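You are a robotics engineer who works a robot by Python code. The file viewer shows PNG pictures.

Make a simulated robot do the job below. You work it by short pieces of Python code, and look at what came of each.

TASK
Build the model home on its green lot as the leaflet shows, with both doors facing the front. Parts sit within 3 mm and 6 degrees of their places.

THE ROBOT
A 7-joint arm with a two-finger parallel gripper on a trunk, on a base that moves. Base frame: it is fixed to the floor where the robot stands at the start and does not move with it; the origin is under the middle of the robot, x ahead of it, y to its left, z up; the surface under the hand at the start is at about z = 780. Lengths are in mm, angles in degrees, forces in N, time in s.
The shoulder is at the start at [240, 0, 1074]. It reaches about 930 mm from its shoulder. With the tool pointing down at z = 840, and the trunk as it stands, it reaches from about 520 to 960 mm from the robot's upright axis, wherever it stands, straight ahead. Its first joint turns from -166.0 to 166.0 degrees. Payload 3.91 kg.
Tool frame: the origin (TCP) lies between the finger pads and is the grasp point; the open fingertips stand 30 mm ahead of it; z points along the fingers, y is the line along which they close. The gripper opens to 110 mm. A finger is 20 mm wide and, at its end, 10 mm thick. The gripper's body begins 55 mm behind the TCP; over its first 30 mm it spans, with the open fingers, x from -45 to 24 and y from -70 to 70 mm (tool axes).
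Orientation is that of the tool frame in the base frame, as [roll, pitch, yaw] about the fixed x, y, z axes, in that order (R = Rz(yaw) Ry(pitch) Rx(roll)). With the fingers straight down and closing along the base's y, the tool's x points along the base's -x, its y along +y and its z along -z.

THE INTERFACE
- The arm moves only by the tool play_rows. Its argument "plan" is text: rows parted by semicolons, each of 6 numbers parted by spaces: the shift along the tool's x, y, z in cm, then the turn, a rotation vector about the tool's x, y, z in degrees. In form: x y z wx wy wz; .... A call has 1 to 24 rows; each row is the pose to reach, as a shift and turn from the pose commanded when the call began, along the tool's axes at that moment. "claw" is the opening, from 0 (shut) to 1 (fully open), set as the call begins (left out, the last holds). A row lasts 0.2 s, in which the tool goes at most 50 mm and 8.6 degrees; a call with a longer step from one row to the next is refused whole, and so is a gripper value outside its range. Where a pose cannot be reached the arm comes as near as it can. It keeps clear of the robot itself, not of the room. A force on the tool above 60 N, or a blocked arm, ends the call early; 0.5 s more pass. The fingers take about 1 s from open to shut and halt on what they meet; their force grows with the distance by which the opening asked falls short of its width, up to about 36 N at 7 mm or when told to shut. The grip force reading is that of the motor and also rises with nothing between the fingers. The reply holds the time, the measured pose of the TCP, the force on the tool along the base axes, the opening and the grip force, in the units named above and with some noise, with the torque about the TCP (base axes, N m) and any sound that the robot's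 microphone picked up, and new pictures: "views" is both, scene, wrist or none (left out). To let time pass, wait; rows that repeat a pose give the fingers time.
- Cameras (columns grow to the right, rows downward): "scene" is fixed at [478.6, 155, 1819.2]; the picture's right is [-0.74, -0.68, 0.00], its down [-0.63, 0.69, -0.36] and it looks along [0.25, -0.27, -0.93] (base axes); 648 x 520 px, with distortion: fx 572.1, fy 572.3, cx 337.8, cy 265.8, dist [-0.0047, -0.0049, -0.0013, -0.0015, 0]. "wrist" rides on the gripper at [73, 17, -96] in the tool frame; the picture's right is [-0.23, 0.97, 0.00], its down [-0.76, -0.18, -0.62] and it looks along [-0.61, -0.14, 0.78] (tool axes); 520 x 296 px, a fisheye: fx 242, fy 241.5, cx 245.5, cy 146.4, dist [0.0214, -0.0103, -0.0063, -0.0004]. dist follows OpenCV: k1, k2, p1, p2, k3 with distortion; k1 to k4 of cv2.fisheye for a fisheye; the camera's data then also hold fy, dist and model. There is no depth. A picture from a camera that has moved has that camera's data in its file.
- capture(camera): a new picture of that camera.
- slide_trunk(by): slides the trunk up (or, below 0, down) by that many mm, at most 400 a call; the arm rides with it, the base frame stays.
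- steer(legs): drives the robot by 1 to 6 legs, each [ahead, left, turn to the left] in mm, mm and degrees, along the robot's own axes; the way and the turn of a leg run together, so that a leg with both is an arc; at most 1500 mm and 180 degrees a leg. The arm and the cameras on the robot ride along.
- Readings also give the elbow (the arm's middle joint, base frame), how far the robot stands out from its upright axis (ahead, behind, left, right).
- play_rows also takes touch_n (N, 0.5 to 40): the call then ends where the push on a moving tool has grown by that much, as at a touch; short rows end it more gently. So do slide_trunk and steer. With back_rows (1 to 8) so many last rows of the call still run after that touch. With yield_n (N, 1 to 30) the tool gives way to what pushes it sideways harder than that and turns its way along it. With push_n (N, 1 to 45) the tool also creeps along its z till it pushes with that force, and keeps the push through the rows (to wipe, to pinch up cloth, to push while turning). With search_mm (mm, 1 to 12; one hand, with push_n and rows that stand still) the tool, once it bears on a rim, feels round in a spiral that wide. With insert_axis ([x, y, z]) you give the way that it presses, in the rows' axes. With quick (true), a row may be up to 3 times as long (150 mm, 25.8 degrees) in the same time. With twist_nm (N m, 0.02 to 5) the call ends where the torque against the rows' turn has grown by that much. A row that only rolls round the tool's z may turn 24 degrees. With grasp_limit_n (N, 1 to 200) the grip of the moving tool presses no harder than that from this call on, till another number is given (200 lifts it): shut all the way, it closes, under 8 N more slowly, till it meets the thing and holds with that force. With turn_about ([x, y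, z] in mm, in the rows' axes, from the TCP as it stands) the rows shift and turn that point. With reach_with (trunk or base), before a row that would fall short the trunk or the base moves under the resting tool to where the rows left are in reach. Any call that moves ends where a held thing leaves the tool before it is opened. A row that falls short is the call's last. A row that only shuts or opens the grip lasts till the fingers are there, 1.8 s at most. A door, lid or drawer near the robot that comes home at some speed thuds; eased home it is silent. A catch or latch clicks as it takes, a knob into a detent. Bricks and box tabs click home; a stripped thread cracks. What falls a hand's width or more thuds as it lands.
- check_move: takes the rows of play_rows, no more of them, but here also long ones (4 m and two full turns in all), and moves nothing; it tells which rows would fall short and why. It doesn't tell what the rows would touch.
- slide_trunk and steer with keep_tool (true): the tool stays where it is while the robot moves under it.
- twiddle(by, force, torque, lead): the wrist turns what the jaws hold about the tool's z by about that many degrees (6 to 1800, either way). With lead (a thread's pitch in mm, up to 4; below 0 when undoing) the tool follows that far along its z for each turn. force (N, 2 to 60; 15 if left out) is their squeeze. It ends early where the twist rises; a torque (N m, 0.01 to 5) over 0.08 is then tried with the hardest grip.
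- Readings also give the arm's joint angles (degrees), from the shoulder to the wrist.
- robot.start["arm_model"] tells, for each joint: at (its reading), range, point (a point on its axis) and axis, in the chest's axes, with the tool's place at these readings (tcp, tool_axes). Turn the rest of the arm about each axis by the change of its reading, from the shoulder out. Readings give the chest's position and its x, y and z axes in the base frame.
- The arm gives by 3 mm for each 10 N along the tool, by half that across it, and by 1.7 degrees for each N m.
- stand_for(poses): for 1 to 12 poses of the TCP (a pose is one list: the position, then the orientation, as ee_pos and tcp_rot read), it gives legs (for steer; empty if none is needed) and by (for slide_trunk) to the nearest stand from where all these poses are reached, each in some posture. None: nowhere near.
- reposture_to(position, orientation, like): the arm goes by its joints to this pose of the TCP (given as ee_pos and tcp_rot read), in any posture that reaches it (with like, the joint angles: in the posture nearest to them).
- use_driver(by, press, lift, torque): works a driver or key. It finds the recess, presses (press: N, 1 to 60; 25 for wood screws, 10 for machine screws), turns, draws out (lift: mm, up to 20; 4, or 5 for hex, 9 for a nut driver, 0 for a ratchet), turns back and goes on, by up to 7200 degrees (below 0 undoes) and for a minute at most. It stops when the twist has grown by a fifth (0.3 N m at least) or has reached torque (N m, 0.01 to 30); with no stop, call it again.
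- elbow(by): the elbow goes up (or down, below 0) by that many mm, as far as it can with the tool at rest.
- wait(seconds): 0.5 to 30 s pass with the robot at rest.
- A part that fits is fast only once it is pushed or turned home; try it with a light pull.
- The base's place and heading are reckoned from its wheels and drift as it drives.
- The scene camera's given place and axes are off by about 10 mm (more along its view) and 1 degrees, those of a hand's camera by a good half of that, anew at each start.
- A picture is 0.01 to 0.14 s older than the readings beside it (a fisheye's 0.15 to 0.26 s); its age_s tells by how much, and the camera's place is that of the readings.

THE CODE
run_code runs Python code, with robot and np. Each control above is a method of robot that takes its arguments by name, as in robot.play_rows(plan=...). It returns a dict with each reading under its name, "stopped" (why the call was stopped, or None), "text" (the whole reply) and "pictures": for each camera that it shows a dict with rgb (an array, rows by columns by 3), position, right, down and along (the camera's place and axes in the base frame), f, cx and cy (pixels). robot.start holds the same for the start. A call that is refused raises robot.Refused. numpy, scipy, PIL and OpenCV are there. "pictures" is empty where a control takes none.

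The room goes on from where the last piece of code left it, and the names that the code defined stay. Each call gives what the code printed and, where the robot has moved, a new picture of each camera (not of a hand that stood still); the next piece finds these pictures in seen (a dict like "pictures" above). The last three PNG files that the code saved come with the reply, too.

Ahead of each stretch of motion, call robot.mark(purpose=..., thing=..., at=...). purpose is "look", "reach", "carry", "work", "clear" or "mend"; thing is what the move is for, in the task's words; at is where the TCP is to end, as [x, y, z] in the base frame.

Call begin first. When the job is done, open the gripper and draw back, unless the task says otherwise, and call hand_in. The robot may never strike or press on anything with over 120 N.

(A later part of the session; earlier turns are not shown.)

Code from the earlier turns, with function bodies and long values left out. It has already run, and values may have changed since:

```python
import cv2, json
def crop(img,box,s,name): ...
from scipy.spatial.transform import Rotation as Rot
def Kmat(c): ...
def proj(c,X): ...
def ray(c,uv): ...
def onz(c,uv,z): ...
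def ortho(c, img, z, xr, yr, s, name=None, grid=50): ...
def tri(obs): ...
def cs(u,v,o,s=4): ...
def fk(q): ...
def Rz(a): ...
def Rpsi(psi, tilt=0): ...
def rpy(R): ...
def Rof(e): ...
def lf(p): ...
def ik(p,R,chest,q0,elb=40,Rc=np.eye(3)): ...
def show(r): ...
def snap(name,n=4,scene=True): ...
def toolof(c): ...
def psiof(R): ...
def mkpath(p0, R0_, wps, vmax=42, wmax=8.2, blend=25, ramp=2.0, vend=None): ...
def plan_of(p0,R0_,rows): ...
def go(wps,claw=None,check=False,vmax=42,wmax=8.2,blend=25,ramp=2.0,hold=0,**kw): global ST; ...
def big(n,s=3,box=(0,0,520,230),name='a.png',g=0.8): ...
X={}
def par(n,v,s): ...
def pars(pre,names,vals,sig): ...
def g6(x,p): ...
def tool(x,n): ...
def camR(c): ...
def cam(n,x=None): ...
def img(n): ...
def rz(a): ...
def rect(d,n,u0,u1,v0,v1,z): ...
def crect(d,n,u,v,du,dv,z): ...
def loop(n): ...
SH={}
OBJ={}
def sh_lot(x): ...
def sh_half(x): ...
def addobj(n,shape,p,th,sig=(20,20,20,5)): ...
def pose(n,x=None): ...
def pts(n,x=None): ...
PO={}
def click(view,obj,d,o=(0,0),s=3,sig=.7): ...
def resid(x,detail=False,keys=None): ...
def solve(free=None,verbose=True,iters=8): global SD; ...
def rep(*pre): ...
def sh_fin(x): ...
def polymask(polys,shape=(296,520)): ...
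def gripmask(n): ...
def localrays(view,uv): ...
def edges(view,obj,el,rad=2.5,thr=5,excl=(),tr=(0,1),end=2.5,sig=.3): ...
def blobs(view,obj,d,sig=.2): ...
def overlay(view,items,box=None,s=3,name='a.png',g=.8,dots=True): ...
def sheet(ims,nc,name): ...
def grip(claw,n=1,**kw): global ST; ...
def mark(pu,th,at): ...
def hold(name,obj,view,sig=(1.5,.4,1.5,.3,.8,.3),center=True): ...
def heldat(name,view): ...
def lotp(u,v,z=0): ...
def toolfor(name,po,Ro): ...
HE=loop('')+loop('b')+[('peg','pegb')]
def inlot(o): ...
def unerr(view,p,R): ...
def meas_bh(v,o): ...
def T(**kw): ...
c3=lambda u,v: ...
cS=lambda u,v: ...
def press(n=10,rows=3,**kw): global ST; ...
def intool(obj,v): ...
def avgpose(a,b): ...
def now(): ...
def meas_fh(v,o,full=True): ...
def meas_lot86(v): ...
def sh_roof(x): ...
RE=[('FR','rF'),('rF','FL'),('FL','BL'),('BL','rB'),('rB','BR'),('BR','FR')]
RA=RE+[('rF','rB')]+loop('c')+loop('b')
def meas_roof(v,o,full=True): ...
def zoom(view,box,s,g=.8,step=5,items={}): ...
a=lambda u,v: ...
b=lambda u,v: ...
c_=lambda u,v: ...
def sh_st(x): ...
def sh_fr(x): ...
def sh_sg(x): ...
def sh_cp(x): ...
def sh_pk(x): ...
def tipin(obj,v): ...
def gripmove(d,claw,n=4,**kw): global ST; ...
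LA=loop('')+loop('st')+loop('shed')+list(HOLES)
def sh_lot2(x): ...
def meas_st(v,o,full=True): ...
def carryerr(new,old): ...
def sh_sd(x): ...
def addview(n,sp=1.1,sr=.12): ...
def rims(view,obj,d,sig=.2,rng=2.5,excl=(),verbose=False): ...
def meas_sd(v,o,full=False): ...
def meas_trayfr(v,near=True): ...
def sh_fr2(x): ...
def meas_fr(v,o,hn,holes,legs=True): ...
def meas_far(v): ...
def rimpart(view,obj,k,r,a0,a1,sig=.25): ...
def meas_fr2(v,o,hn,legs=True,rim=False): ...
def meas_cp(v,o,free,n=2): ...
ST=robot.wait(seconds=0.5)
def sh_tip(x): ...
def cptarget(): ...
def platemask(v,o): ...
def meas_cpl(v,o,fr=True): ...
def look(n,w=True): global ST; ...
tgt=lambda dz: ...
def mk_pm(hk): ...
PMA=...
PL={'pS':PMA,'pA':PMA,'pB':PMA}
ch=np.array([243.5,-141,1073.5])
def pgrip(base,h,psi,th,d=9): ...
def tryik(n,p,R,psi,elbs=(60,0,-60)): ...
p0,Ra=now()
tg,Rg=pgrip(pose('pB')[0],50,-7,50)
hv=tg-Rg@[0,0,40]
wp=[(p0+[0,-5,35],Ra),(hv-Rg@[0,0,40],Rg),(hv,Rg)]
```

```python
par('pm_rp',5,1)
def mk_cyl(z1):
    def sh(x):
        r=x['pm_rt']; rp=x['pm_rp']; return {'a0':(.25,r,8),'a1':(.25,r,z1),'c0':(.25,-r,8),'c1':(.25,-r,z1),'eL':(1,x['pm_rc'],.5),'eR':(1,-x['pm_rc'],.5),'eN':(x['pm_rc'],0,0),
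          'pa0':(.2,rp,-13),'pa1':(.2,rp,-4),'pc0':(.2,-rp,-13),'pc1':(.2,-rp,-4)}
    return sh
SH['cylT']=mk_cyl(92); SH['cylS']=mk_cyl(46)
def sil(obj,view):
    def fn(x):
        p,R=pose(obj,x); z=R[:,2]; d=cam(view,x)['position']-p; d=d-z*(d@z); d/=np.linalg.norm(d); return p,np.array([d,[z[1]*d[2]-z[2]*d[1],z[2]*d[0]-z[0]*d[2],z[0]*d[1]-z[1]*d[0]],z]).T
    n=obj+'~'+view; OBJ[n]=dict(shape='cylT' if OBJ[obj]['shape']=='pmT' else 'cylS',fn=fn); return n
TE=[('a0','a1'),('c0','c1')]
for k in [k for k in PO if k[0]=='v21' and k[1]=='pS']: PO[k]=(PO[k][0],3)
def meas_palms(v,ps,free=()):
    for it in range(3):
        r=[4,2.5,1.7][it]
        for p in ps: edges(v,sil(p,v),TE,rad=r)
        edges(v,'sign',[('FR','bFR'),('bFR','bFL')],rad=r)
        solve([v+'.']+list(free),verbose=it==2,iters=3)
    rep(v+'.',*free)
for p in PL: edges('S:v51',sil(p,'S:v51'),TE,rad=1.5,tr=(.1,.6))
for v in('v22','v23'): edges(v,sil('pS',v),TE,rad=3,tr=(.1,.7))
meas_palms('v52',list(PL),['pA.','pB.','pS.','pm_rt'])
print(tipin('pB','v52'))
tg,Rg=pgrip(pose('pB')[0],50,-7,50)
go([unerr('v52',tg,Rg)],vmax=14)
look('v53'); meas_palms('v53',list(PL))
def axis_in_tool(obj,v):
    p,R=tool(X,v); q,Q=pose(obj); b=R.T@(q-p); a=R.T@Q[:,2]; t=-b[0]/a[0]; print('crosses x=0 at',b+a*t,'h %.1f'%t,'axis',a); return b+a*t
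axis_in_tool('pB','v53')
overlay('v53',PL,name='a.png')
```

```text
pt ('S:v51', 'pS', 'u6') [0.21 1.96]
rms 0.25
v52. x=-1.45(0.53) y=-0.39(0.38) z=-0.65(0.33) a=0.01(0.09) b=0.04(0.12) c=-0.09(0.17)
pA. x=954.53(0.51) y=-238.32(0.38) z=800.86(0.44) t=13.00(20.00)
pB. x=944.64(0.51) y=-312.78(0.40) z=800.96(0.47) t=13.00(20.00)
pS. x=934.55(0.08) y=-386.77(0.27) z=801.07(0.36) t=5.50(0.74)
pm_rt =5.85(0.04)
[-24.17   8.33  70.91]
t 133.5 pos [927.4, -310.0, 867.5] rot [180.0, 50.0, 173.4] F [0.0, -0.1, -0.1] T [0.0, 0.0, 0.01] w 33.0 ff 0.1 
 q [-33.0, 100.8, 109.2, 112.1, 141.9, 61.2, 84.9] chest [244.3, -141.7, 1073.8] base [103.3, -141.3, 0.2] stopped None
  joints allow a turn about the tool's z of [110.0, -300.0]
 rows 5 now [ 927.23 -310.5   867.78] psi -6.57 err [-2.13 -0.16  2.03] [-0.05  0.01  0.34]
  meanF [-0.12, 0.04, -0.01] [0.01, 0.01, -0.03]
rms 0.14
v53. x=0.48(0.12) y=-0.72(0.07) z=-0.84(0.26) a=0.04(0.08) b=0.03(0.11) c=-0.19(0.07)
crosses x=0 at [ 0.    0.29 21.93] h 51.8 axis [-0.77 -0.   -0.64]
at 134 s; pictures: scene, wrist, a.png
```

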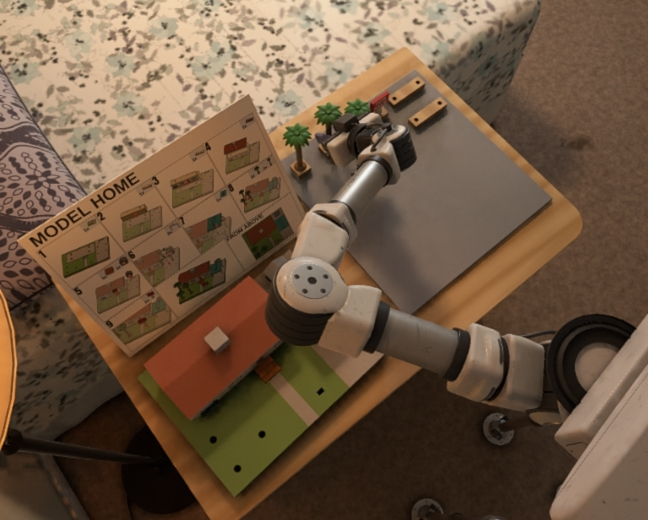

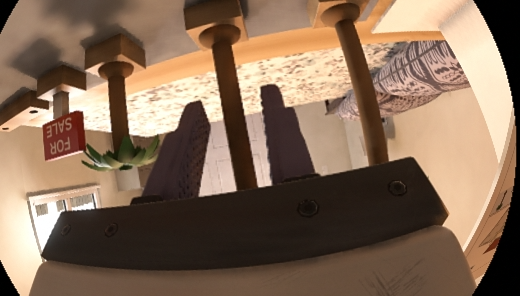

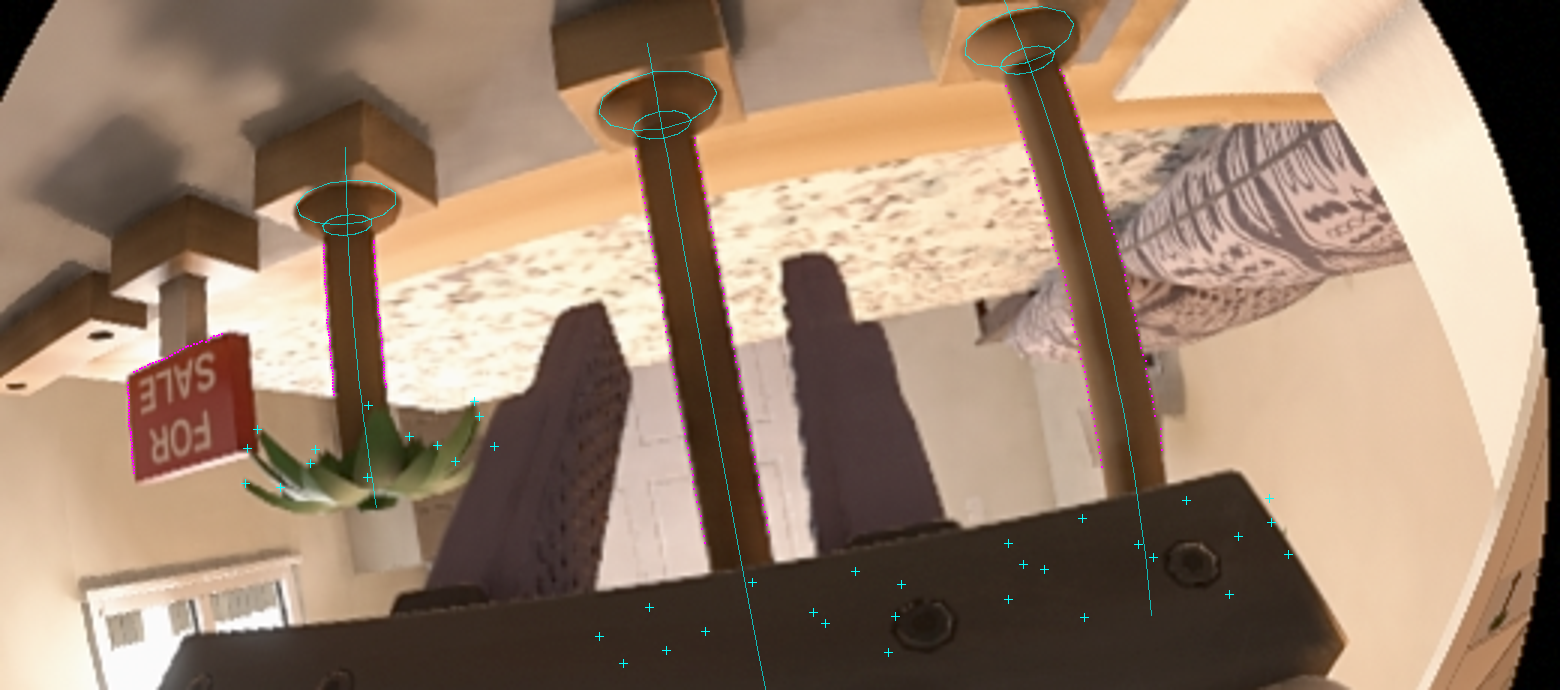

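```python
hold('pBH','pB','v53',sig=(1,.3,1,.5,1.2,.5))
def palmtool(hn,base,psi):
    q,Q=pose(hn); a=Q[:,2]   # palm axis in the tool
    th=np.degrees(np.arctan2(-a[0],-a[2])); R=Rpsi(psi,th); w=R@a
    R=Rot.from_rotvec(np.cross(w,[0,0,1])).as_matrix()@R
    return np.array(base)-R@q,R
h1=pts('lot')['p1']; p0,Ra=now()
wp=[(p0+[0,0,38],Ra),palmtool('pBH',[860,-265,912],0),palmtool('pBH',h1+[5,-25,108],35),palmtool('pBH',h1+[0,0,60],35),palmtool('pBH',h1+[0,0,25],35)]
go(wp,check=True,blend=18)
grip(0,grasp_limit_n=18)
if not ST['stopped'] and 9<ST['gripper_width']<14:
    mark('carry','first tall palm',palmtool('pBH',h1,35)[0])
    p0,Ra=now(); wp[0]=(p0+[0,0,42],Ra)
    go(wp,blend=40,vmax=40,ramp=3)
    look('v54'); o=heldat('pBH','v54')
    overlay('v54',{o:PMA,'lot':LA,'roofP':RA,'fhP':HE},name='a.png')
    overlay('S:v54',{o:PMA,'lot':LA},(140,350,320,510),6,name='b.png')
```

```text
20 every row is in reach
t 135.7 pos [927.6, -309.8, 867.3] rot [-180.0, 50.1, 173.3] F [-0.4, -0.1, -1.2] T [0.0, -0.02, 0.05] w 10.8 ff 17.5 
 q [-33.0, 100.8, 109.2, 112.1, 142.0, 61.1, 85.0] chest [244.3, -141.7, 1073.8] base [103.3, -141.3, 0.2] stopped None
  mean force [0.02, -0.01, -0.09]
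  joints allow a turn about the tool's z of [110.0, -300.0]
t 142.2 pos [673.4, 236.9, 889.4] rot [-180.0, 49.9, -145.3] F [0.8, -0.8, 0.8] T [-0.02, -0.01, 0.0] w 10.8 ff 17.1 
 q [-114.7, 34.4, 68.9, 132.4, 149.3, 87.6, 163.8] chest [244.4, -141.7, 1073.6] base [103.3, -141.3, 0.2] stopped None
  joints allow a turn about the tool's z of [0.0, -360.0]
 rows 22 now [673.42 236.35 889.09] psi 34.72 err [ 3.91  1.07 -2.9 ] [-0.1   0.11 -0.28]
  meanF [0.4, 0.15, -0.24] [-0.02, 0.03, 0.0]
at 143 s; pictures: scene, wrist, a.png, b.png
```

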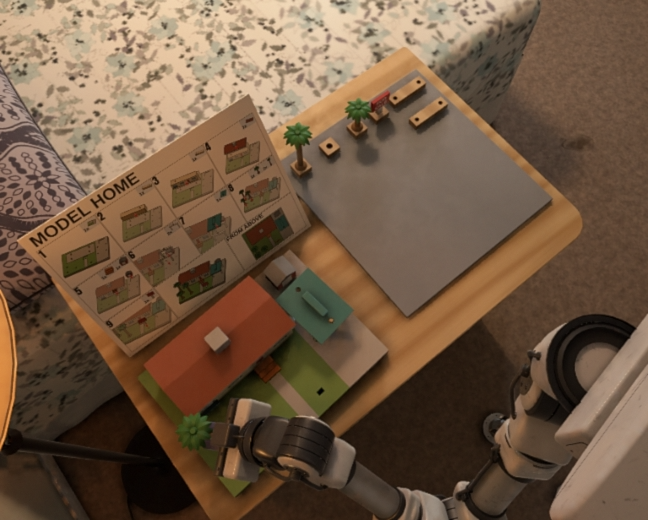

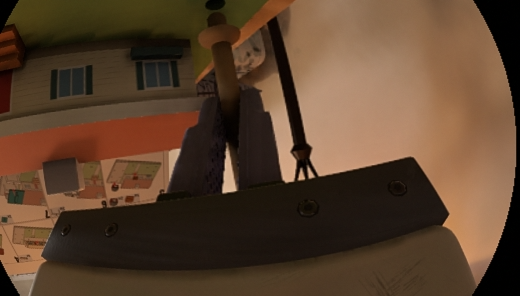

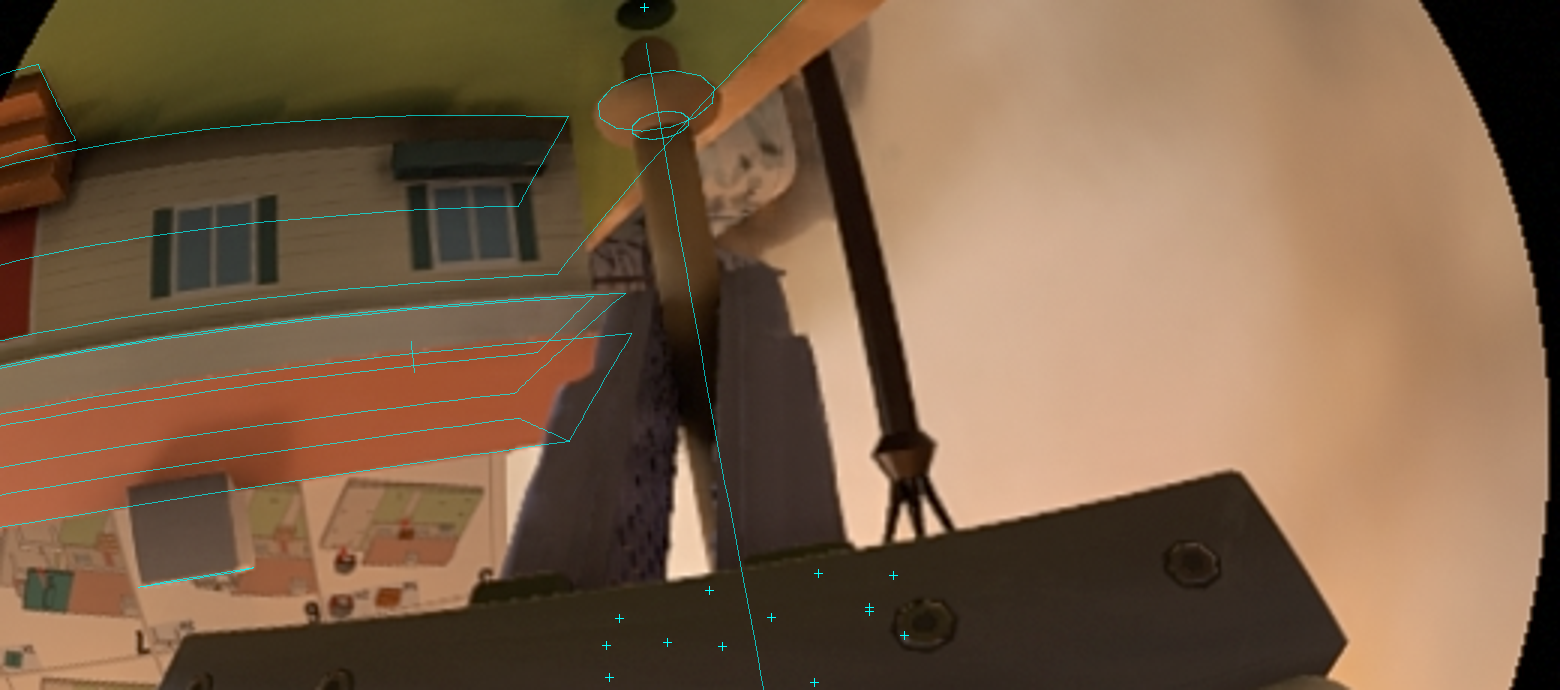

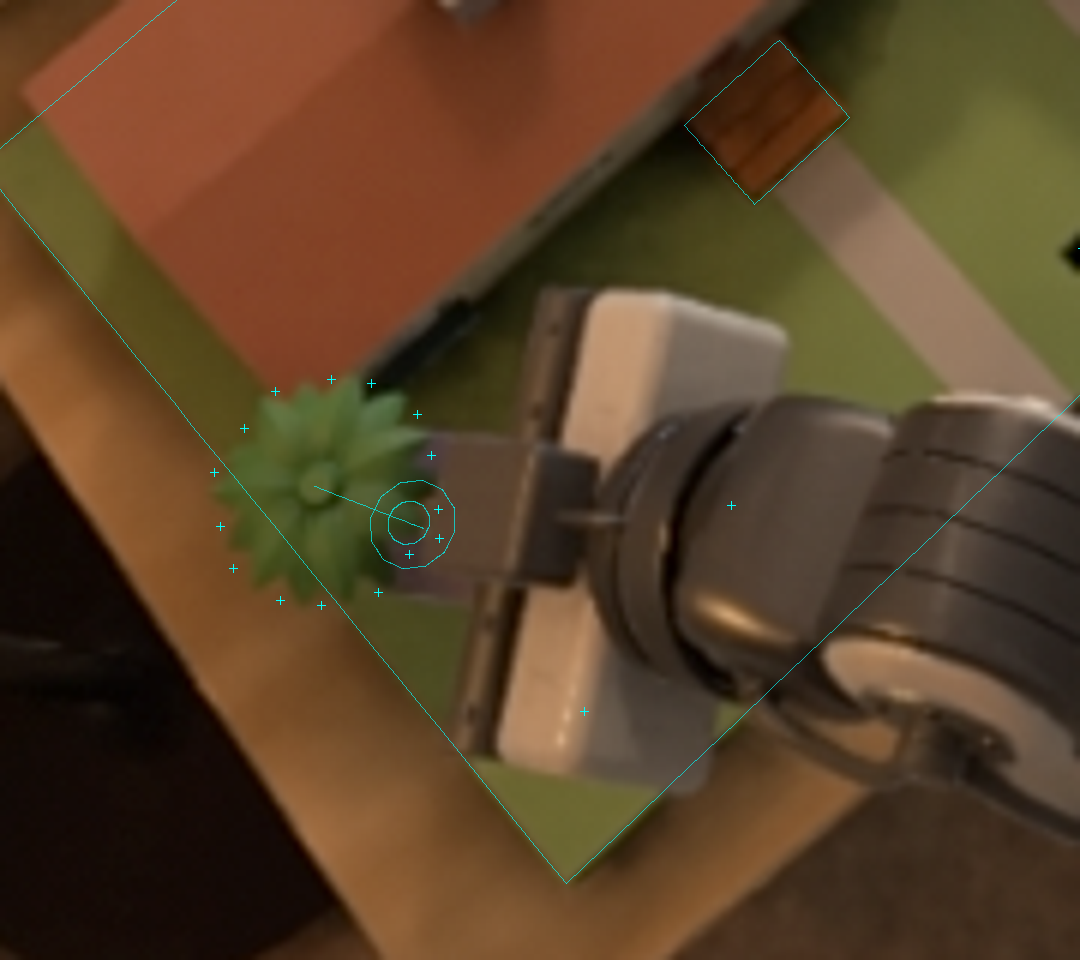

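```python
print(ST['elbow'])
for it in range(2):
    edges('S:v38','roofP',RE+loop('c'),rad=1.5); edges('v26','roofP',[('FL','BL'),('BL','rB')],rad=2); solve(['roofP.'],verbose=False,iters=3)
print(inlot('roofP'))
zoom('v54',(170,0,270,70),15,g=.5,items={o:PMA,'lot':['p1']}).save('a.png')
zoom('S:v54',(170,408,216,454),20,g=.6,items={o:['top']}).save('b.png')
```

```text
[280.8, 65.3, 785.1]
(array([61.67, 35.42, 60.84]), array([ 0.  ,  0.  , 90.61]))
at 143 s; pictures: a.png, b.png
```

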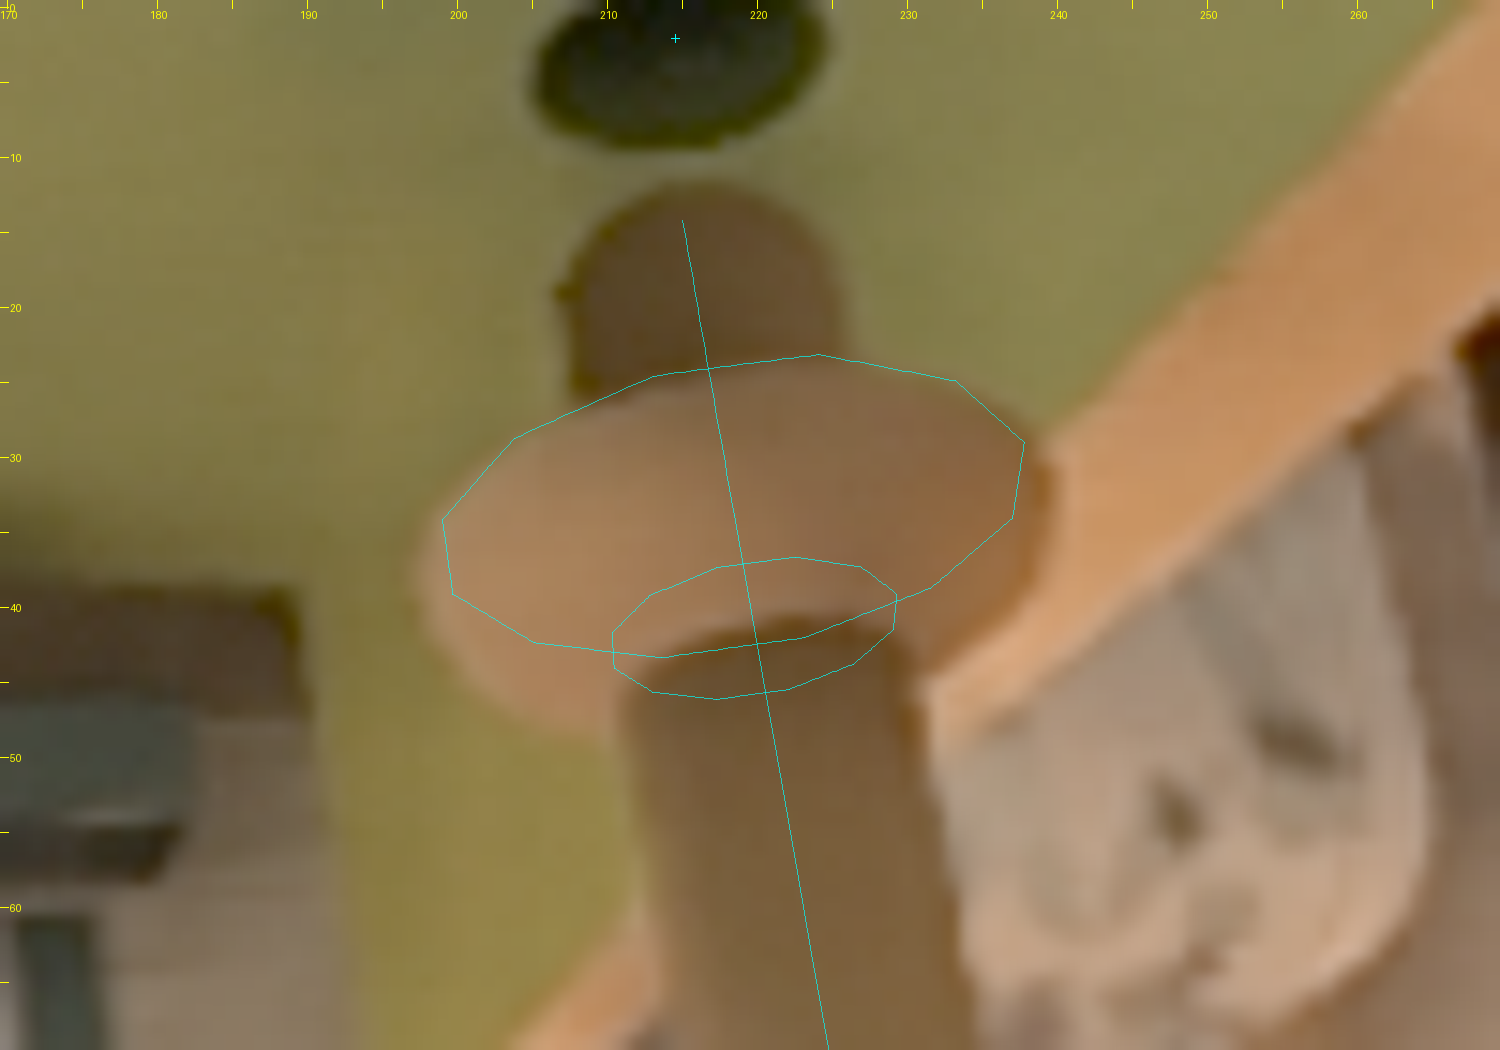

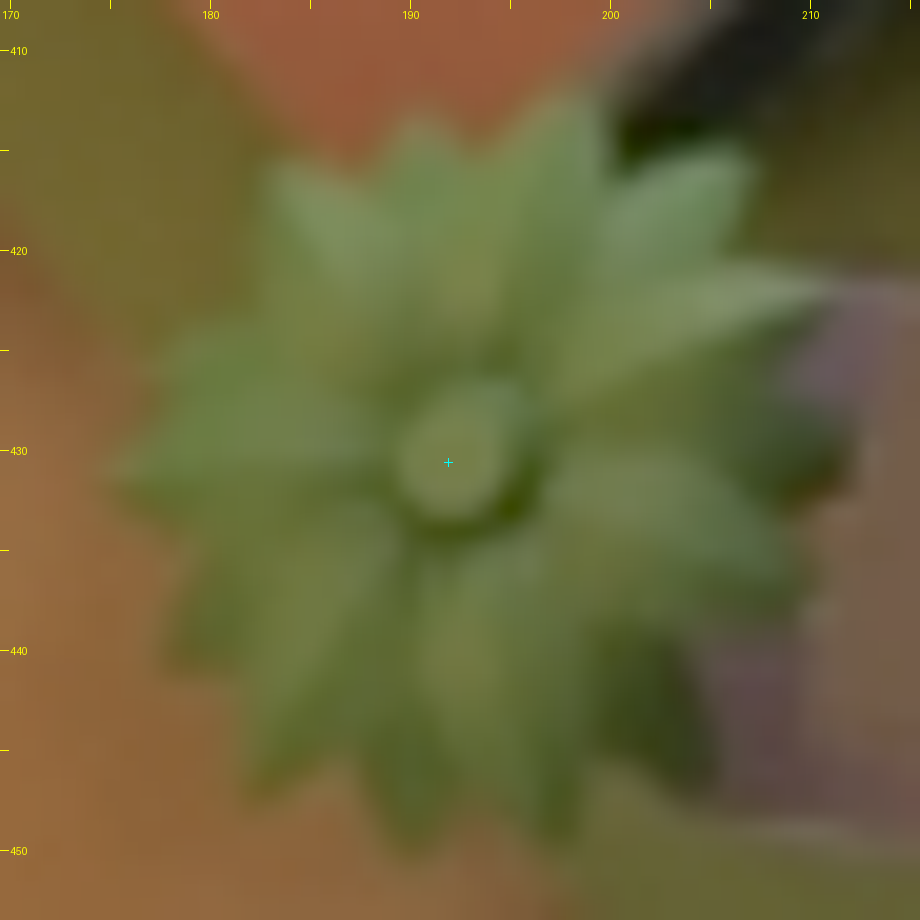

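```python
click('S:v54',o,{'top':(451,464)},(170,408),20,.25)
def meas_pl(v,o,hn,hole=None,extra=None):
    for it in range(3):
        r=[3.5,2.5,1.8][it]; s=sil(o,v); c=cam(v); P_=pts(o)
        ex=[cv2.convexHull(proj(c,[P_['base']+(P_['c%d'%i]-P_['base'])*1.35+[0,0,z] for i in range(12) for z in(-17,60)]).astype(np.float32))[:,0]]
        edges(v,'roofP',[('FL','BL'),('cFL','cBL'),('cFL','cbFL'),('cBR','cbBR')],rad=r,excl=ex); edges(v,'roofP',[('rB','rF')],rad=r,tr=(0,.35),excl=ex)
        edges(v,'lot',[('FL','BL')],rad=r,tr=(0,.75),excl=ex); edges(v,'fhP',[('bBL','BL')],rad=r,tr=(0,.7),thr=4,excl=ex); edges(v,'fhP',[('bBL','bFL')],rad=r,tr=(0,.25),thr=4,excl=ex)
        edges(v,s,TE,rad=r,tr=(.03,.4),thr=4)
        if extra: extra(v,r,ex)
        if hole: rimpart(v,'lot',hole[0],6.75,hole[1],hole[2],.3)
        solve([v+'.',hn+'.'],verbose=it==2,iters=3)
    rep(v+'.',hn+'.'); q,Q=pose('lot'); P_=pts(o); tip=Q.T@(P_['tip']-q); print('tip',tip,'top',Q.T@(P_['top']-q),'holes',[(round(X['lot_p%du'%i],1),round(X['lot_p%dv'%i],1)) for i in(1,2,3)]); return tip
meas_pl('v54',o,'pBH',('p1',-60,135))
tgt=lambda dz:palmtool('pBH',pts('lot')['p1']+[0,0,dz],35)
go([unerr('v54',*tgt(17))],vmax=4)
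look('v55'); o=heldat('pBH','v55'); carryerr('v55','v54'); tip=meas_pl('v55',o,'pBH'); print(ST['elbow'])
overlay('v55',{o:PMA,'lot':LA,'roofP':RA,'fhP':HE},(20,0,330,200),5,name='a.png',g=.6)
```

```text
edge ('v54', 'roofP', 'rB', 'rF') 23 -0.64
  edge ('v54', 'fhP', 'bBL', 'bFL') 17 0.73
rms 0.27
v54. x=-0.95(0.28) y=-0.38(0.27) z=-0.07(0.17) a=-0.08(0.07) b=0.09(0.10) c=-0.22(0.14)
pBH. x=39.70(0.90) y=0.03(0.15) z=55.09(0.88) a=-0.06(0.41) b=0.37(0.46) c=0.07(0.36)
tip [-37.39 148.45   7.  ] top [-36.11 149.47 139.12] holes [(-39.9, 148.2), (-104.1, 148.1), (-90.0, 82.0)]
t 143.7 pos [669.5, 234.3, 884.6] rot [179.9, 50.3, -144.8] F [0.7, 0.1, -1.2] T [0.03, 0.0, 0.0] w 10.8 ff 17.4 
 q [-116.3, 32.9, 70.2, 133.2, 150.6, 87.1, 164.4] chest [244.3, -141.7, 1073.6] base [103.3, -141.3, 0.2] stopped None
  joints allow a turn about the tool's z of [0.0, -360.0]
 rows 4 now [669.81 234.97 884.82] psi 35.25 err [-0.32 -0.55  0.94] [-0.01  0.24  0.03]
  meanF [0.05, 0.02, -0.4] [0.03, 0.01, -0.01]
  edge ('v55', 'fhP', 'bBL', 'bFL') 22 0.62
rms 0.26
v55. x=-0.69(0.34) y=-1.14(0.31) z=-0.18(0.17) a=-0.11(0.08) b=0.08(0.09) c=-0.21(0.15)
pBH. x=39.74(0.89) y=0.07(0.14) z=55.00(0.85) a=-0.08(0.40) b=0.40(0.41) c=0.10(0.35)
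tip [-40.28 146.75   2.9 ] top [-39.6  146.8  135.02] holes [(-39.9, 148.2), (-104.1, 148.1), (-90.0, 82.0)]
[283.0, 59.9, 775.6]
at 144 s; pictures: scene, wrist, a.png
```

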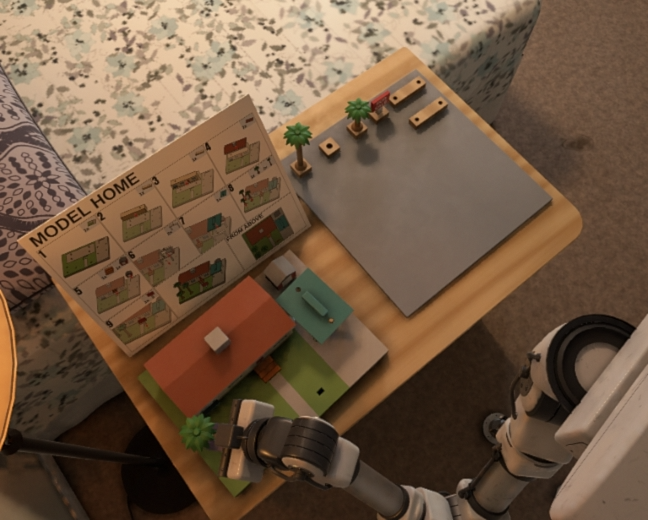

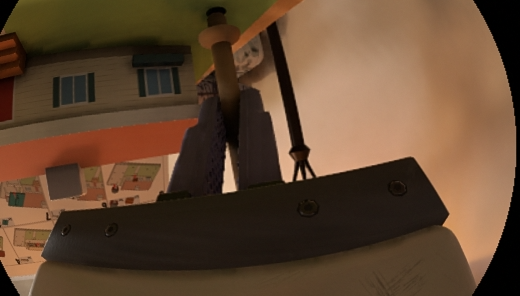

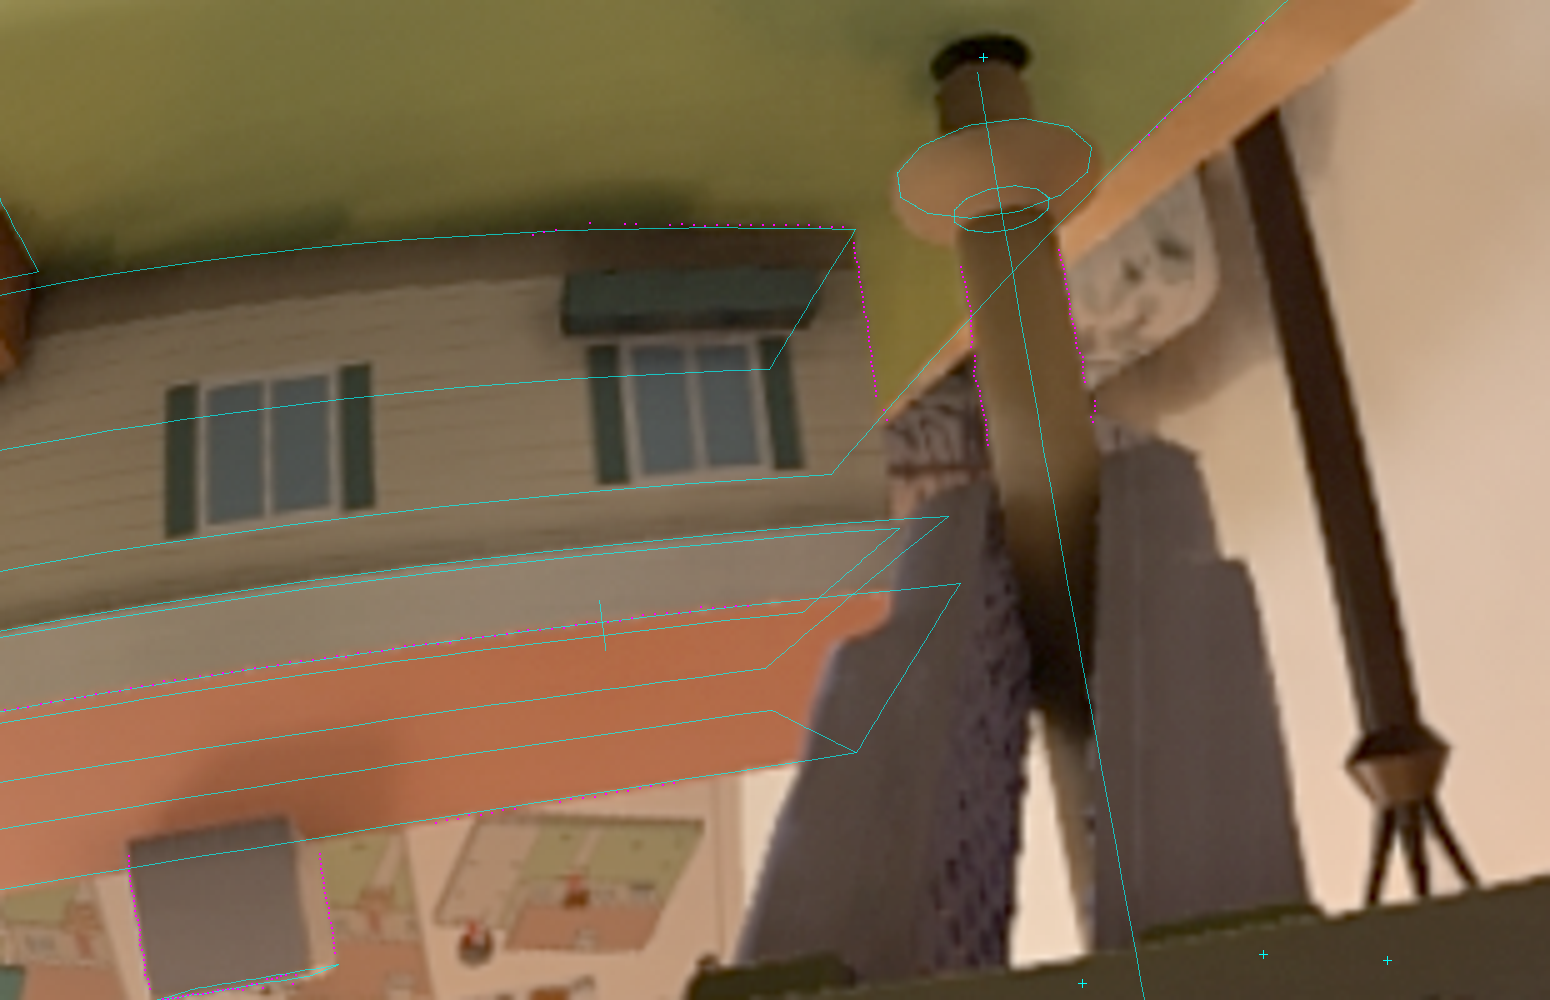

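```python
p0,Ra=now()
go([(p0+[.3,.8,-4],Ra),(p0+[.3,.8,-23],Ra)],vmax=3.5,blend=1,touch_n=5)
look('v56'); o=heldat('pBH','v56'); carryerr('v56','v55'); tip=meas_pl('v56',o,'pBH'); print(ST['elbow'])
overlay('v56',{o:PMA,'lot':LA},(100,0,330,130),6,name='a.png',g=.6)
```

```text
t 146.5 pos [669.0, 236.0, 868.6] rot [-180.0, 50.4, -144.7] F [-1.1, -0.1, 0.5] T [-0.04, 0.01, -0.01] w 10.8 ff 17.5 
 q [-118.0, 28.6, 71.5, 132.4, 153.0, 85.7, 168.3] chest [244.2, -141.8, 1074.3] base [103.3, -141.3, 0.2] stopped stopped in row 9: the force on the tool changed by as much as was asked; the commanded pose now lies on the row's line, as far along as the tool got
  joints allow a turn about the tool's z of [0.0, -360.0]
  stopped in row 9 the force on the tool changed by as much as was asked; the commanded pose now lies on the row's line, as far along as the tool got
 rows 9 now [669.78 235.13 868.59] psi 35.24 err [-0.44 -0.57  6.68] [-0.05 -0.13 -0.03]
  meanF [0.21, -0.14, 0.09] [-0.03, -0.05, -0.03]
  edge ('v56', 'roofP', 'rB', 'rF') 17 -0.76
  edge ('v56', 'fhP', 'bBL', 'BL') 28 0.67
  edge ('v56', 'fhP', 'bBL', 'bFL') 22 0.81
rms 0.27
v56. x=-1.14(0.39) y=-0.57(0.32) z=-1.86(0.16) a=-0.08(0.08) b=0.06(0.10) c=-0.02(0.16)
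pBH. x=39.78(0.87) y=0.09(0.13) z=54.93(0.82) a=-0.08(0.40) b=0.43(0.40) c=0.10(0.35)
tip [-40.84 147.48 -15.09] top [-40.29 147.71 117.04] holes [(-39.9, 148.2), (-104.1, 148.1), (-90.0, 82.0)]
[287.7, 37.7, 761.9]
at 147 s; pictures: scene, wrist, a.png
```

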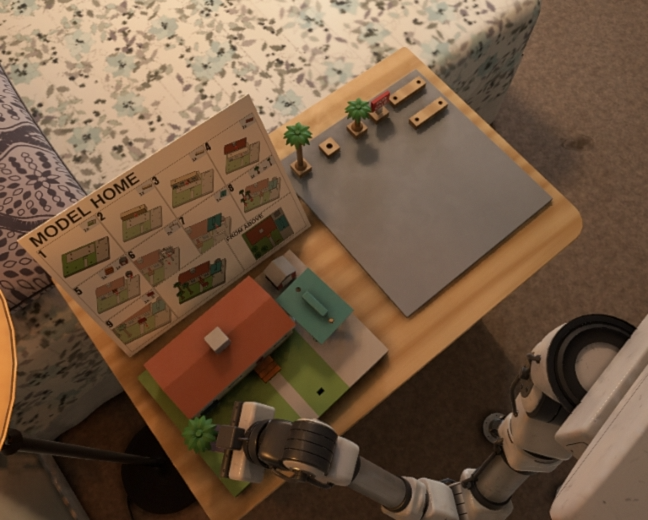

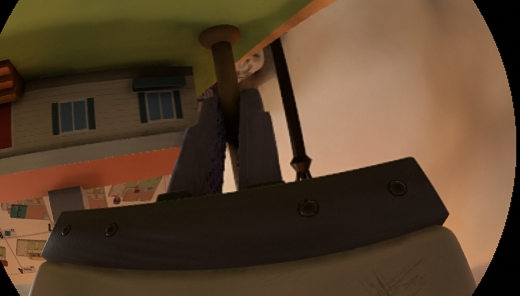

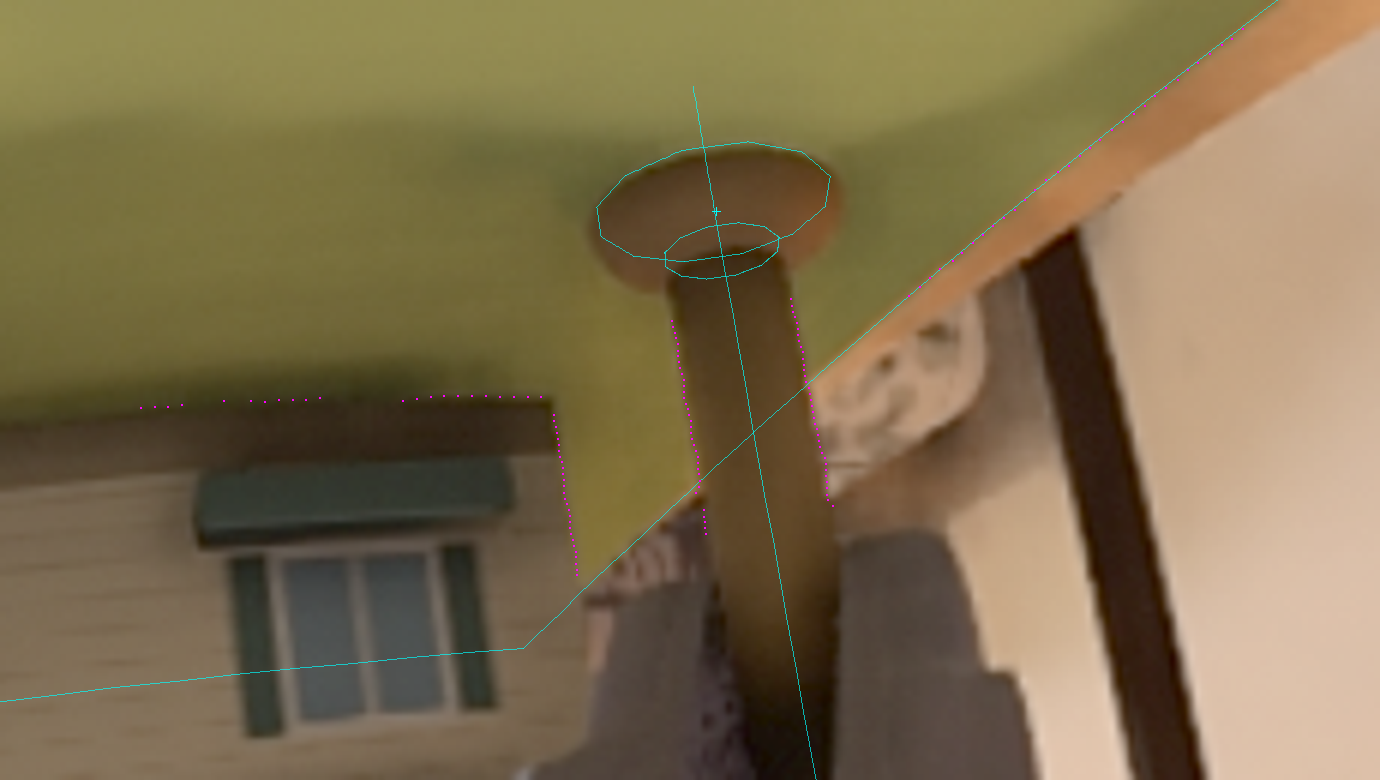

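```python
q,Q=pose(o); addobj('pBP','pmT',pts('lot')['p1'],0,(.5,.5,.2,20))
p0,Ra=now(); qc=np.array(ST['joint angles'])
pr_=p0-Ra@[0,0,55]
qa,e=ik(pr_,Ra,ch,qc,ST['elbow'][2]-ch[2]+25); print(qa,e)
tg,Rg=pgrip(pose('pS')[0],22,-10,57,7); hv=tg-Rg@[0,0,65]
qb,e=ik(hv,Rg,ch,np.array([-18,102,120,109,152,65,67.]),65); print(qb,e,hv)
for t in np.linspace(0,1,13):
    p,R,J=fk(qa+(qb-qa)*t); p=p+ch; print('tip',(p+R@[0,0,31]).round(0),'cam',(p+R@[72,22,-102]).round(0),'elbow',(J[3]+ch).round(0),'wrist',(J[5]+ch).round(0),'z',R[:,2],'y',R[:,1])
```

```text
[-123.98   35.76   74.28  140.46  146.27   89.84  161.1 ] 7.339865144318207e-10
[-25.55 102.53 112.39 121.57 152.16  71.47  71.13] 3.126388037344441e-13 [ 861.04 -373.81  871.54]
tip [655. 225. 884.] cam [521. 157. 913.] elbow [250.  59. 787.] wrist [ 506.  120. 1035.] z [ 0.63  0.44 -0.64] y [-0.58  0.82 -0.  ]
tip [707. 185. 877.] cam [568. 130. 910.] elbow [269.  93. 808.] wrist [ 553.   96. 1032.] z [ 0.65  0.37 -0.66] y [-0.5   0.86 -0.01]
tip [753. 139. 870.] cam [610.  96. 905.] elbow [296. 124. 832.] wrist [ 594.   65. 1028.] z [ 0.67  0.31 -0.67] y [-0.43  0.9  -0.01]
tip [791.  89. 861.] cam [646.  57. 900.] elbow [331. 149. 857.] wrist [ 630.   29. 1023.] z [ 0.68  0.26 -0.68] y [-0.36  0.93 -0.01]
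tip [821.  37. 853.] cam [676.  16. 893.] elbow [372. 166. 884.] wrist [ 659.  -12. 1016.] z [ 0.69  0.21 -0.69] y [-0.29  0.96 -0.01]
tip [845. -16. 844.] cam [699. -28. 886.] elbow [418. 175. 913.] wrist [ 681.  -55. 1009.] z [ 0.7   0.16 -0.7 ] y [-0.23  0.97 -0.  ]
tip [863. -69. 837.] cam [716. -72. 879.] elbow [466. 174. 943.] wrist [ 697.  -99. 1002.] z [ 0.71  0.12 -0.7 ] y [-0.17  0.99  0.01]
tip [ 876. -122.  832.] cam [ 728. -116.  872.] elbow [513. 163. 975.] wrist [ 706. -143.  995.] z [ 0.72  0.09 -0.69] y [-0.11  0.99  0.01]
tip [ 884. -173.  829.] cam [ 737. -160.  866.] elbow [ 559.  142. 1007.] wrist [ 711. -186.  989.] z [ 0.73  0.05 -0.68] y [-0.05  1.    0.02]
tip [ 889. -224.  829.] cam [ 742. -202.  863.] elbow [ 600.  112. 1040.] wrist [ 711. -227.  984.] z [ 0.76  0.01 -0.66] y [0.01 1.   0.03]
tip [ 892. -275.  833.] cam [ 744. -245.  861.] elbow [ 634.   75. 1073.] wrist [ 708. -267.  981.] z [ 0.78 -0.03 -0.63] y [0.06 1.   0.02]
tip [ 891. -326.  841.] cam [ 744. -287.  862.] elbow [ 660.   31. 1106.] wrist [ 701. -306.  981.] z [ 0.8  -0.08 -0.59] y [0.12 0.99 0.02]
tip [ 887. -378.  855.] cam [ 742. -330.  867.] elbow [ 677.  -18. 1138.] wrist [ 692. -344.  983.] z [ 0.83 -0.15 -0.54] y [ 0.17  0.98 -0.  ]
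at 147 s; pictures: none, as the robot has not moved
```

```python
p0,Ra=now(); pr_=p0-Ra@[0,0,50]; pr2=np.array([668,150,950.])
mark('clear','first tall palm',pr2)
grip(30/110)
go([(pr_,Ra),(pr2,Rpsi(24,46))],blend=20,check=True)
go([(pr_,Ra),(pr2,Rpsi(24,46))],blend=12,vmax=30) if False else None
for t,(p,R) in enumerate([(pr_,Ra),(pr2,Rpsi(24,46)),(p0-Ra@[0,0,68],Ra)]):
    for el in(790,900,1000,1100): print(t,el,*ik(p,R,ch,qc+(np.array([-120,102,110,135,148,45,100])-qc)*(el-770)/360,el-ch[2]))
```

```text
t 147.8 pos [669.0, 235.8, 868.4] rot [179.9, 50.8, -144.9] F [-0.1, -0.2, 0.3] T [0.01, 0.0, 0.0] w 30.0 ff 0.1 
 q [-118.4, 28.1, 71.8, 132.5, 153.4, 85.2, 168.7] chest [243.8, -141.5, 1075.6] base [103.3, -141.3, 0.2] stopped None
  mean force [-0.01, 0.37, 0.27]
  joints allow a turn about the tool's z of [0.0, -360.0]
6 every row is in reach
0 790 [-124.23   36.66   75.35  139.77  146.37   88.65  160.38] 2.0463630789890885e-12
0 900 [-129.     60.97   87.71  139.77  140.31   73.84  140.5 ] 4.547473508864641e-12
0 1000 [-128.7    78.62   94.13  139.77  139.26   62.37  125.98] 2.1600499167107046e-12
0 1100 [-126.62   95.21  100.18  139.77  141.52   51.64  110.63] 3.410605131648481e-13
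1 790 [-99.34  34.77  52.45 142.27 139.68 106.73 164.07] 5.684341886080802e-14
1 900 [-116.23   59.65   73.88  142.27  127.77   86.58  144.95] 5.08975972479675e-10
1 1000 [-120.34   77.41   81.67  142.27  123.56   71.77  134.19] 1.7246293282369152e-10
1 1100 [-121.91   93.98   87.52  142.27  122.12   57.75  124.23] 2.2737367544323206e-13
2 790 [-124.69   36.51   73.68  142.22  144.83   91.18  160.28] 2.7057467377744615e-11
2 900 [-130.4    60.81   86.12  142.22  138.51   75.73  140.86] 8.811984756644551e-11
2 1000 [-130.66   78.45   92.3   142.22  137.28   63.85  126.93] 3.7559808829225716e-11
2 1100 [-129.18   95.     97.94  142.22  139.28   52.72  112.36] 2.2737367544323206e-13
at 148 s; pictures: scene, wrist
```

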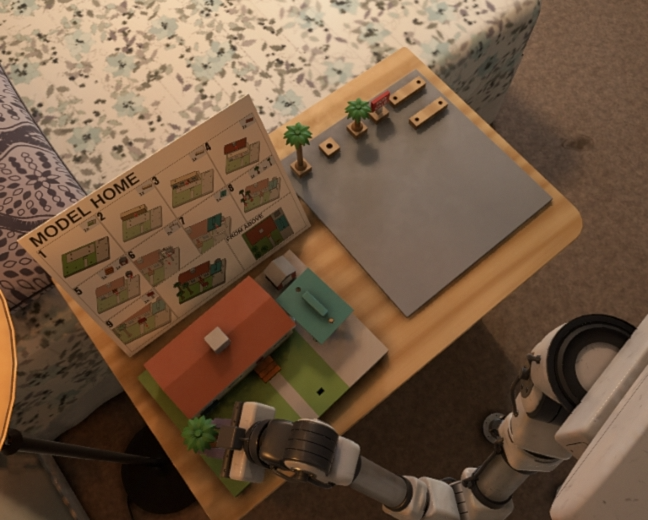

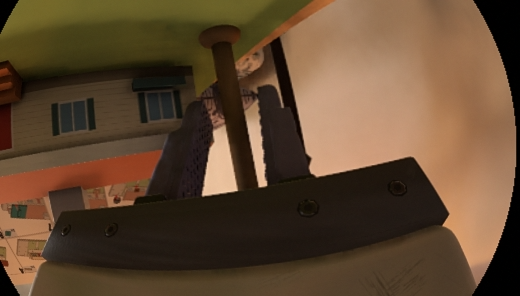

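```python
p0,Ra=now(); pr_=p0-Ra@[0,0,65]
mark('clear','first tall palm',pr_)
go([(pr_,Ra)],vmax=25)
if not ST['stopped']:
    print(ST['elbow'])
    ST=robot.elbow(by=float(1110-ST['elbow'][2])); show(ST); print(ST['elbow'])
```

```text
t 149.3 pos [627.8, 207.7, 909.4] rot [179.9, 50.8, -144.9] F [-0.9, 0.1, -0.3] T [0.03, 0.01, 0.01] w 30.0 ff 0.0 
 q [-119.3, 26.6, 66.0, 142.0, 149.4, 95.3, 169.4] chest [243.9, -141.4, 1075.5] base [103.3, -141.3, 0.2] stopped None
  joints allow a turn about the tool's z of [0.0, -360.0]
 rows 5 now [627.98 207.11 909.88] psi 35.14 err [-0.33  0.35  1.03] [ 0.04  0.   -0.06]
[285.6, 28.5, 761.1]
t 149.8 pos [627.8, 207.5, 909.5] rot [179.8, 50.8, -144.9] F [-1.2, 0.4, 0.4] T [-0.01, 0.0, 0.01] w 30.0 ff 0.1 
 q [-119.3, 26.6, 66.0, 142.0, 149.4, 95.3, 169.3] chest [243.8, -141.5, 1075.5] base [103.3, -141.3, 0.2] stopped None
  out of reach, approached as far as the arm can row 1
[285.6, 28.5, 761.1]
at 150 s; pictures: scene, wrist
```

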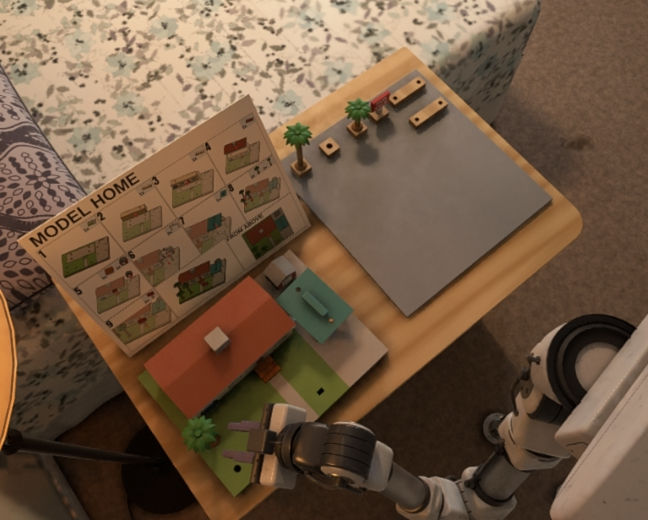

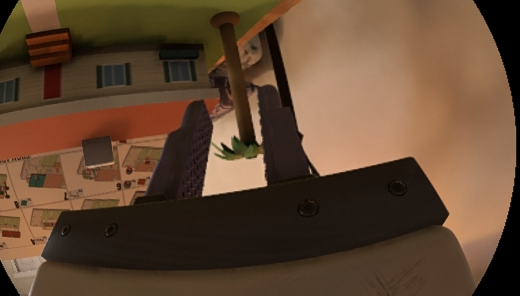

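```python
p0,Ra=now(); qc=np.array(ST['joint angles'])
A1=(np.array([636,188,945.]),Rpsi(33,48)); A=(np.array([700,130,992.]),Rpsi(22,48))
for nm,(p,R) in(('A1',A1),('A',A)):
    for el in(775,790,820,860):
        q,e=ik(p,R,ch,qc,el-ch[2]); print(nm,q.round(0),round(e,2),(fk(q)[2][3]+ch).round(0))
go([A1,A],check=True)
qa,e=ik(*A,ch,qc,800-ch[2])
B=(np.array([820,-362,960.]),Rpsi(-10,52)); qb,e=ik(*B,ch,np.array([-18,102,120,109,152,65,67.]),70); print(qb,e)
def sim(qa,qb):
  for t in np.linspace(0,1,13):
    p,R,J=fk(qa+(qb-qa)*t); p=p+ch; print('tip',(p+R@[0,0,31]).round(0),'cam',(p+R@[72,22,-102]).round(0),'bodyL',(p+R@[-45,70,-55]).round(0),'elbow',(J[3]+ch).round(0),'wrist',(J[5]+ch).round(0))
sim(qa,qb)
```

```text
A1 [-104.   31.   51.  143.  146.  106.  166.] 0.0 [322.  62. 775.]
A1 [-110.   35.   58.  143.  143.  103.  161.] 0.0 [297.  79. 790.]
A1 [-116.   43.   66.  143.  138.   97.  155.] 0.0 [259. 103. 820.]
A1 [-121.   52.   72.  143.  135.   91.  148.] 0.0 [223. 125. 860.]
A [-45.  30.  -0. 141. 160. 123. 184.] 0.0 [493.   8. 780.]
A [-71.  33.  27. 141. 148. 117. 170.] 0.0 [433.  65. 790.]
A [-88.  41.  46. 141. 138. 109. 158.] 0.0 [376. 115. 820.]
A [-98.  51.  57. 141. 132. 101. 150.] 0.0 [330. 151. 860.]
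6 every row is in reach
[-33.25 101.53  93.31 129.37 135.92  80.2   85.13] 1.1368683772161603e-13
tip [721. 139. 971.] cam [ 577.  104. 1007.] bodyL [ 664.  191. 1062.] elbow [409.  86. 800.] wrist [ 559.   73. 1129.]
tip [763.  96. 991.] cam [ 615.   72. 1020.] bodyL [ 706.  152. 1080.] elbow [433. 104. 822.] wrist [ 590.   41. 1142.]
tip [ 797.   48. 1005.] cam [ 647.   34. 1031.] bodyL [ 742.  107. 1094.] elbow [458. 117. 847.] wrist [ 617.    4. 1151.]
tip [ 825.   -3. 1015.] cam [ 674.   -7. 1037.] bodyL [ 772.   58. 1102.] elbow [483. 125. 873.] wrist [ 639.  -36. 1157.]
tip [ 845.  -57. 1019.] cam [ 694.  -51. 1040.] bodyL [ 795.    8. 1106.] elbow [510. 129. 900.] wrist [ 656.  -77. 1159.]
tip [ 858. -110. 1019.] cam [ 708.  -95. 1039.] bodyL [ 812.  -42. 1106.] elbow [536. 129. 928.] wrist [ 667. -118. 1157.]
tip [ 865. -162. 1014.] cam [ 716. -138. 1034.] bodyL [ 823.  -91. 1101.] elbow [561. 124. 958.] wrist [ 674. -158. 1153.]
tip [ 867. -209. 1006.] cam [ 719. -178. 1026.] bodyL [ 829. -136. 1093.] elbow [584. 116. 988.] wrist [ 677. -197. 1145.]
tip [ 865. -252.  995.] cam [ 719. -215. 1016.] bodyL [ 831. -178. 1082.] elbow [ 605.  103. 1019.] wrist [ 677. -232. 1135.]
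tip [ 861. -290.  981.] cam [ 715. -248. 1004.] bodyL [ 829. -214. 1069.] elbow [ 623.   87. 1050.] wrist [ 674. -264. 1124.]
tip [ 855. -321.  967.] cam [ 711. -276.  991.] bodyL [ 826. -245. 1055.] elbow [ 639.   68. 1081.] wrist [ 670. -291. 1111.]
tip [ 849. -347.  953.] cam [ 706. -299.  978.] bodyL [ 821. -271. 1042.] elbow [ 650.   47. 1113.] wrist [ 665. -315. 1098.]
tip [ 844. -366.  941.] cam [ 701. -319.  966.] bodyL [ 817. -290. 1029.] elbow [ 658.   23. 1144.] wrist [ 661. -334. 1086.]
at 150 s; pictures: scene, wrist
```

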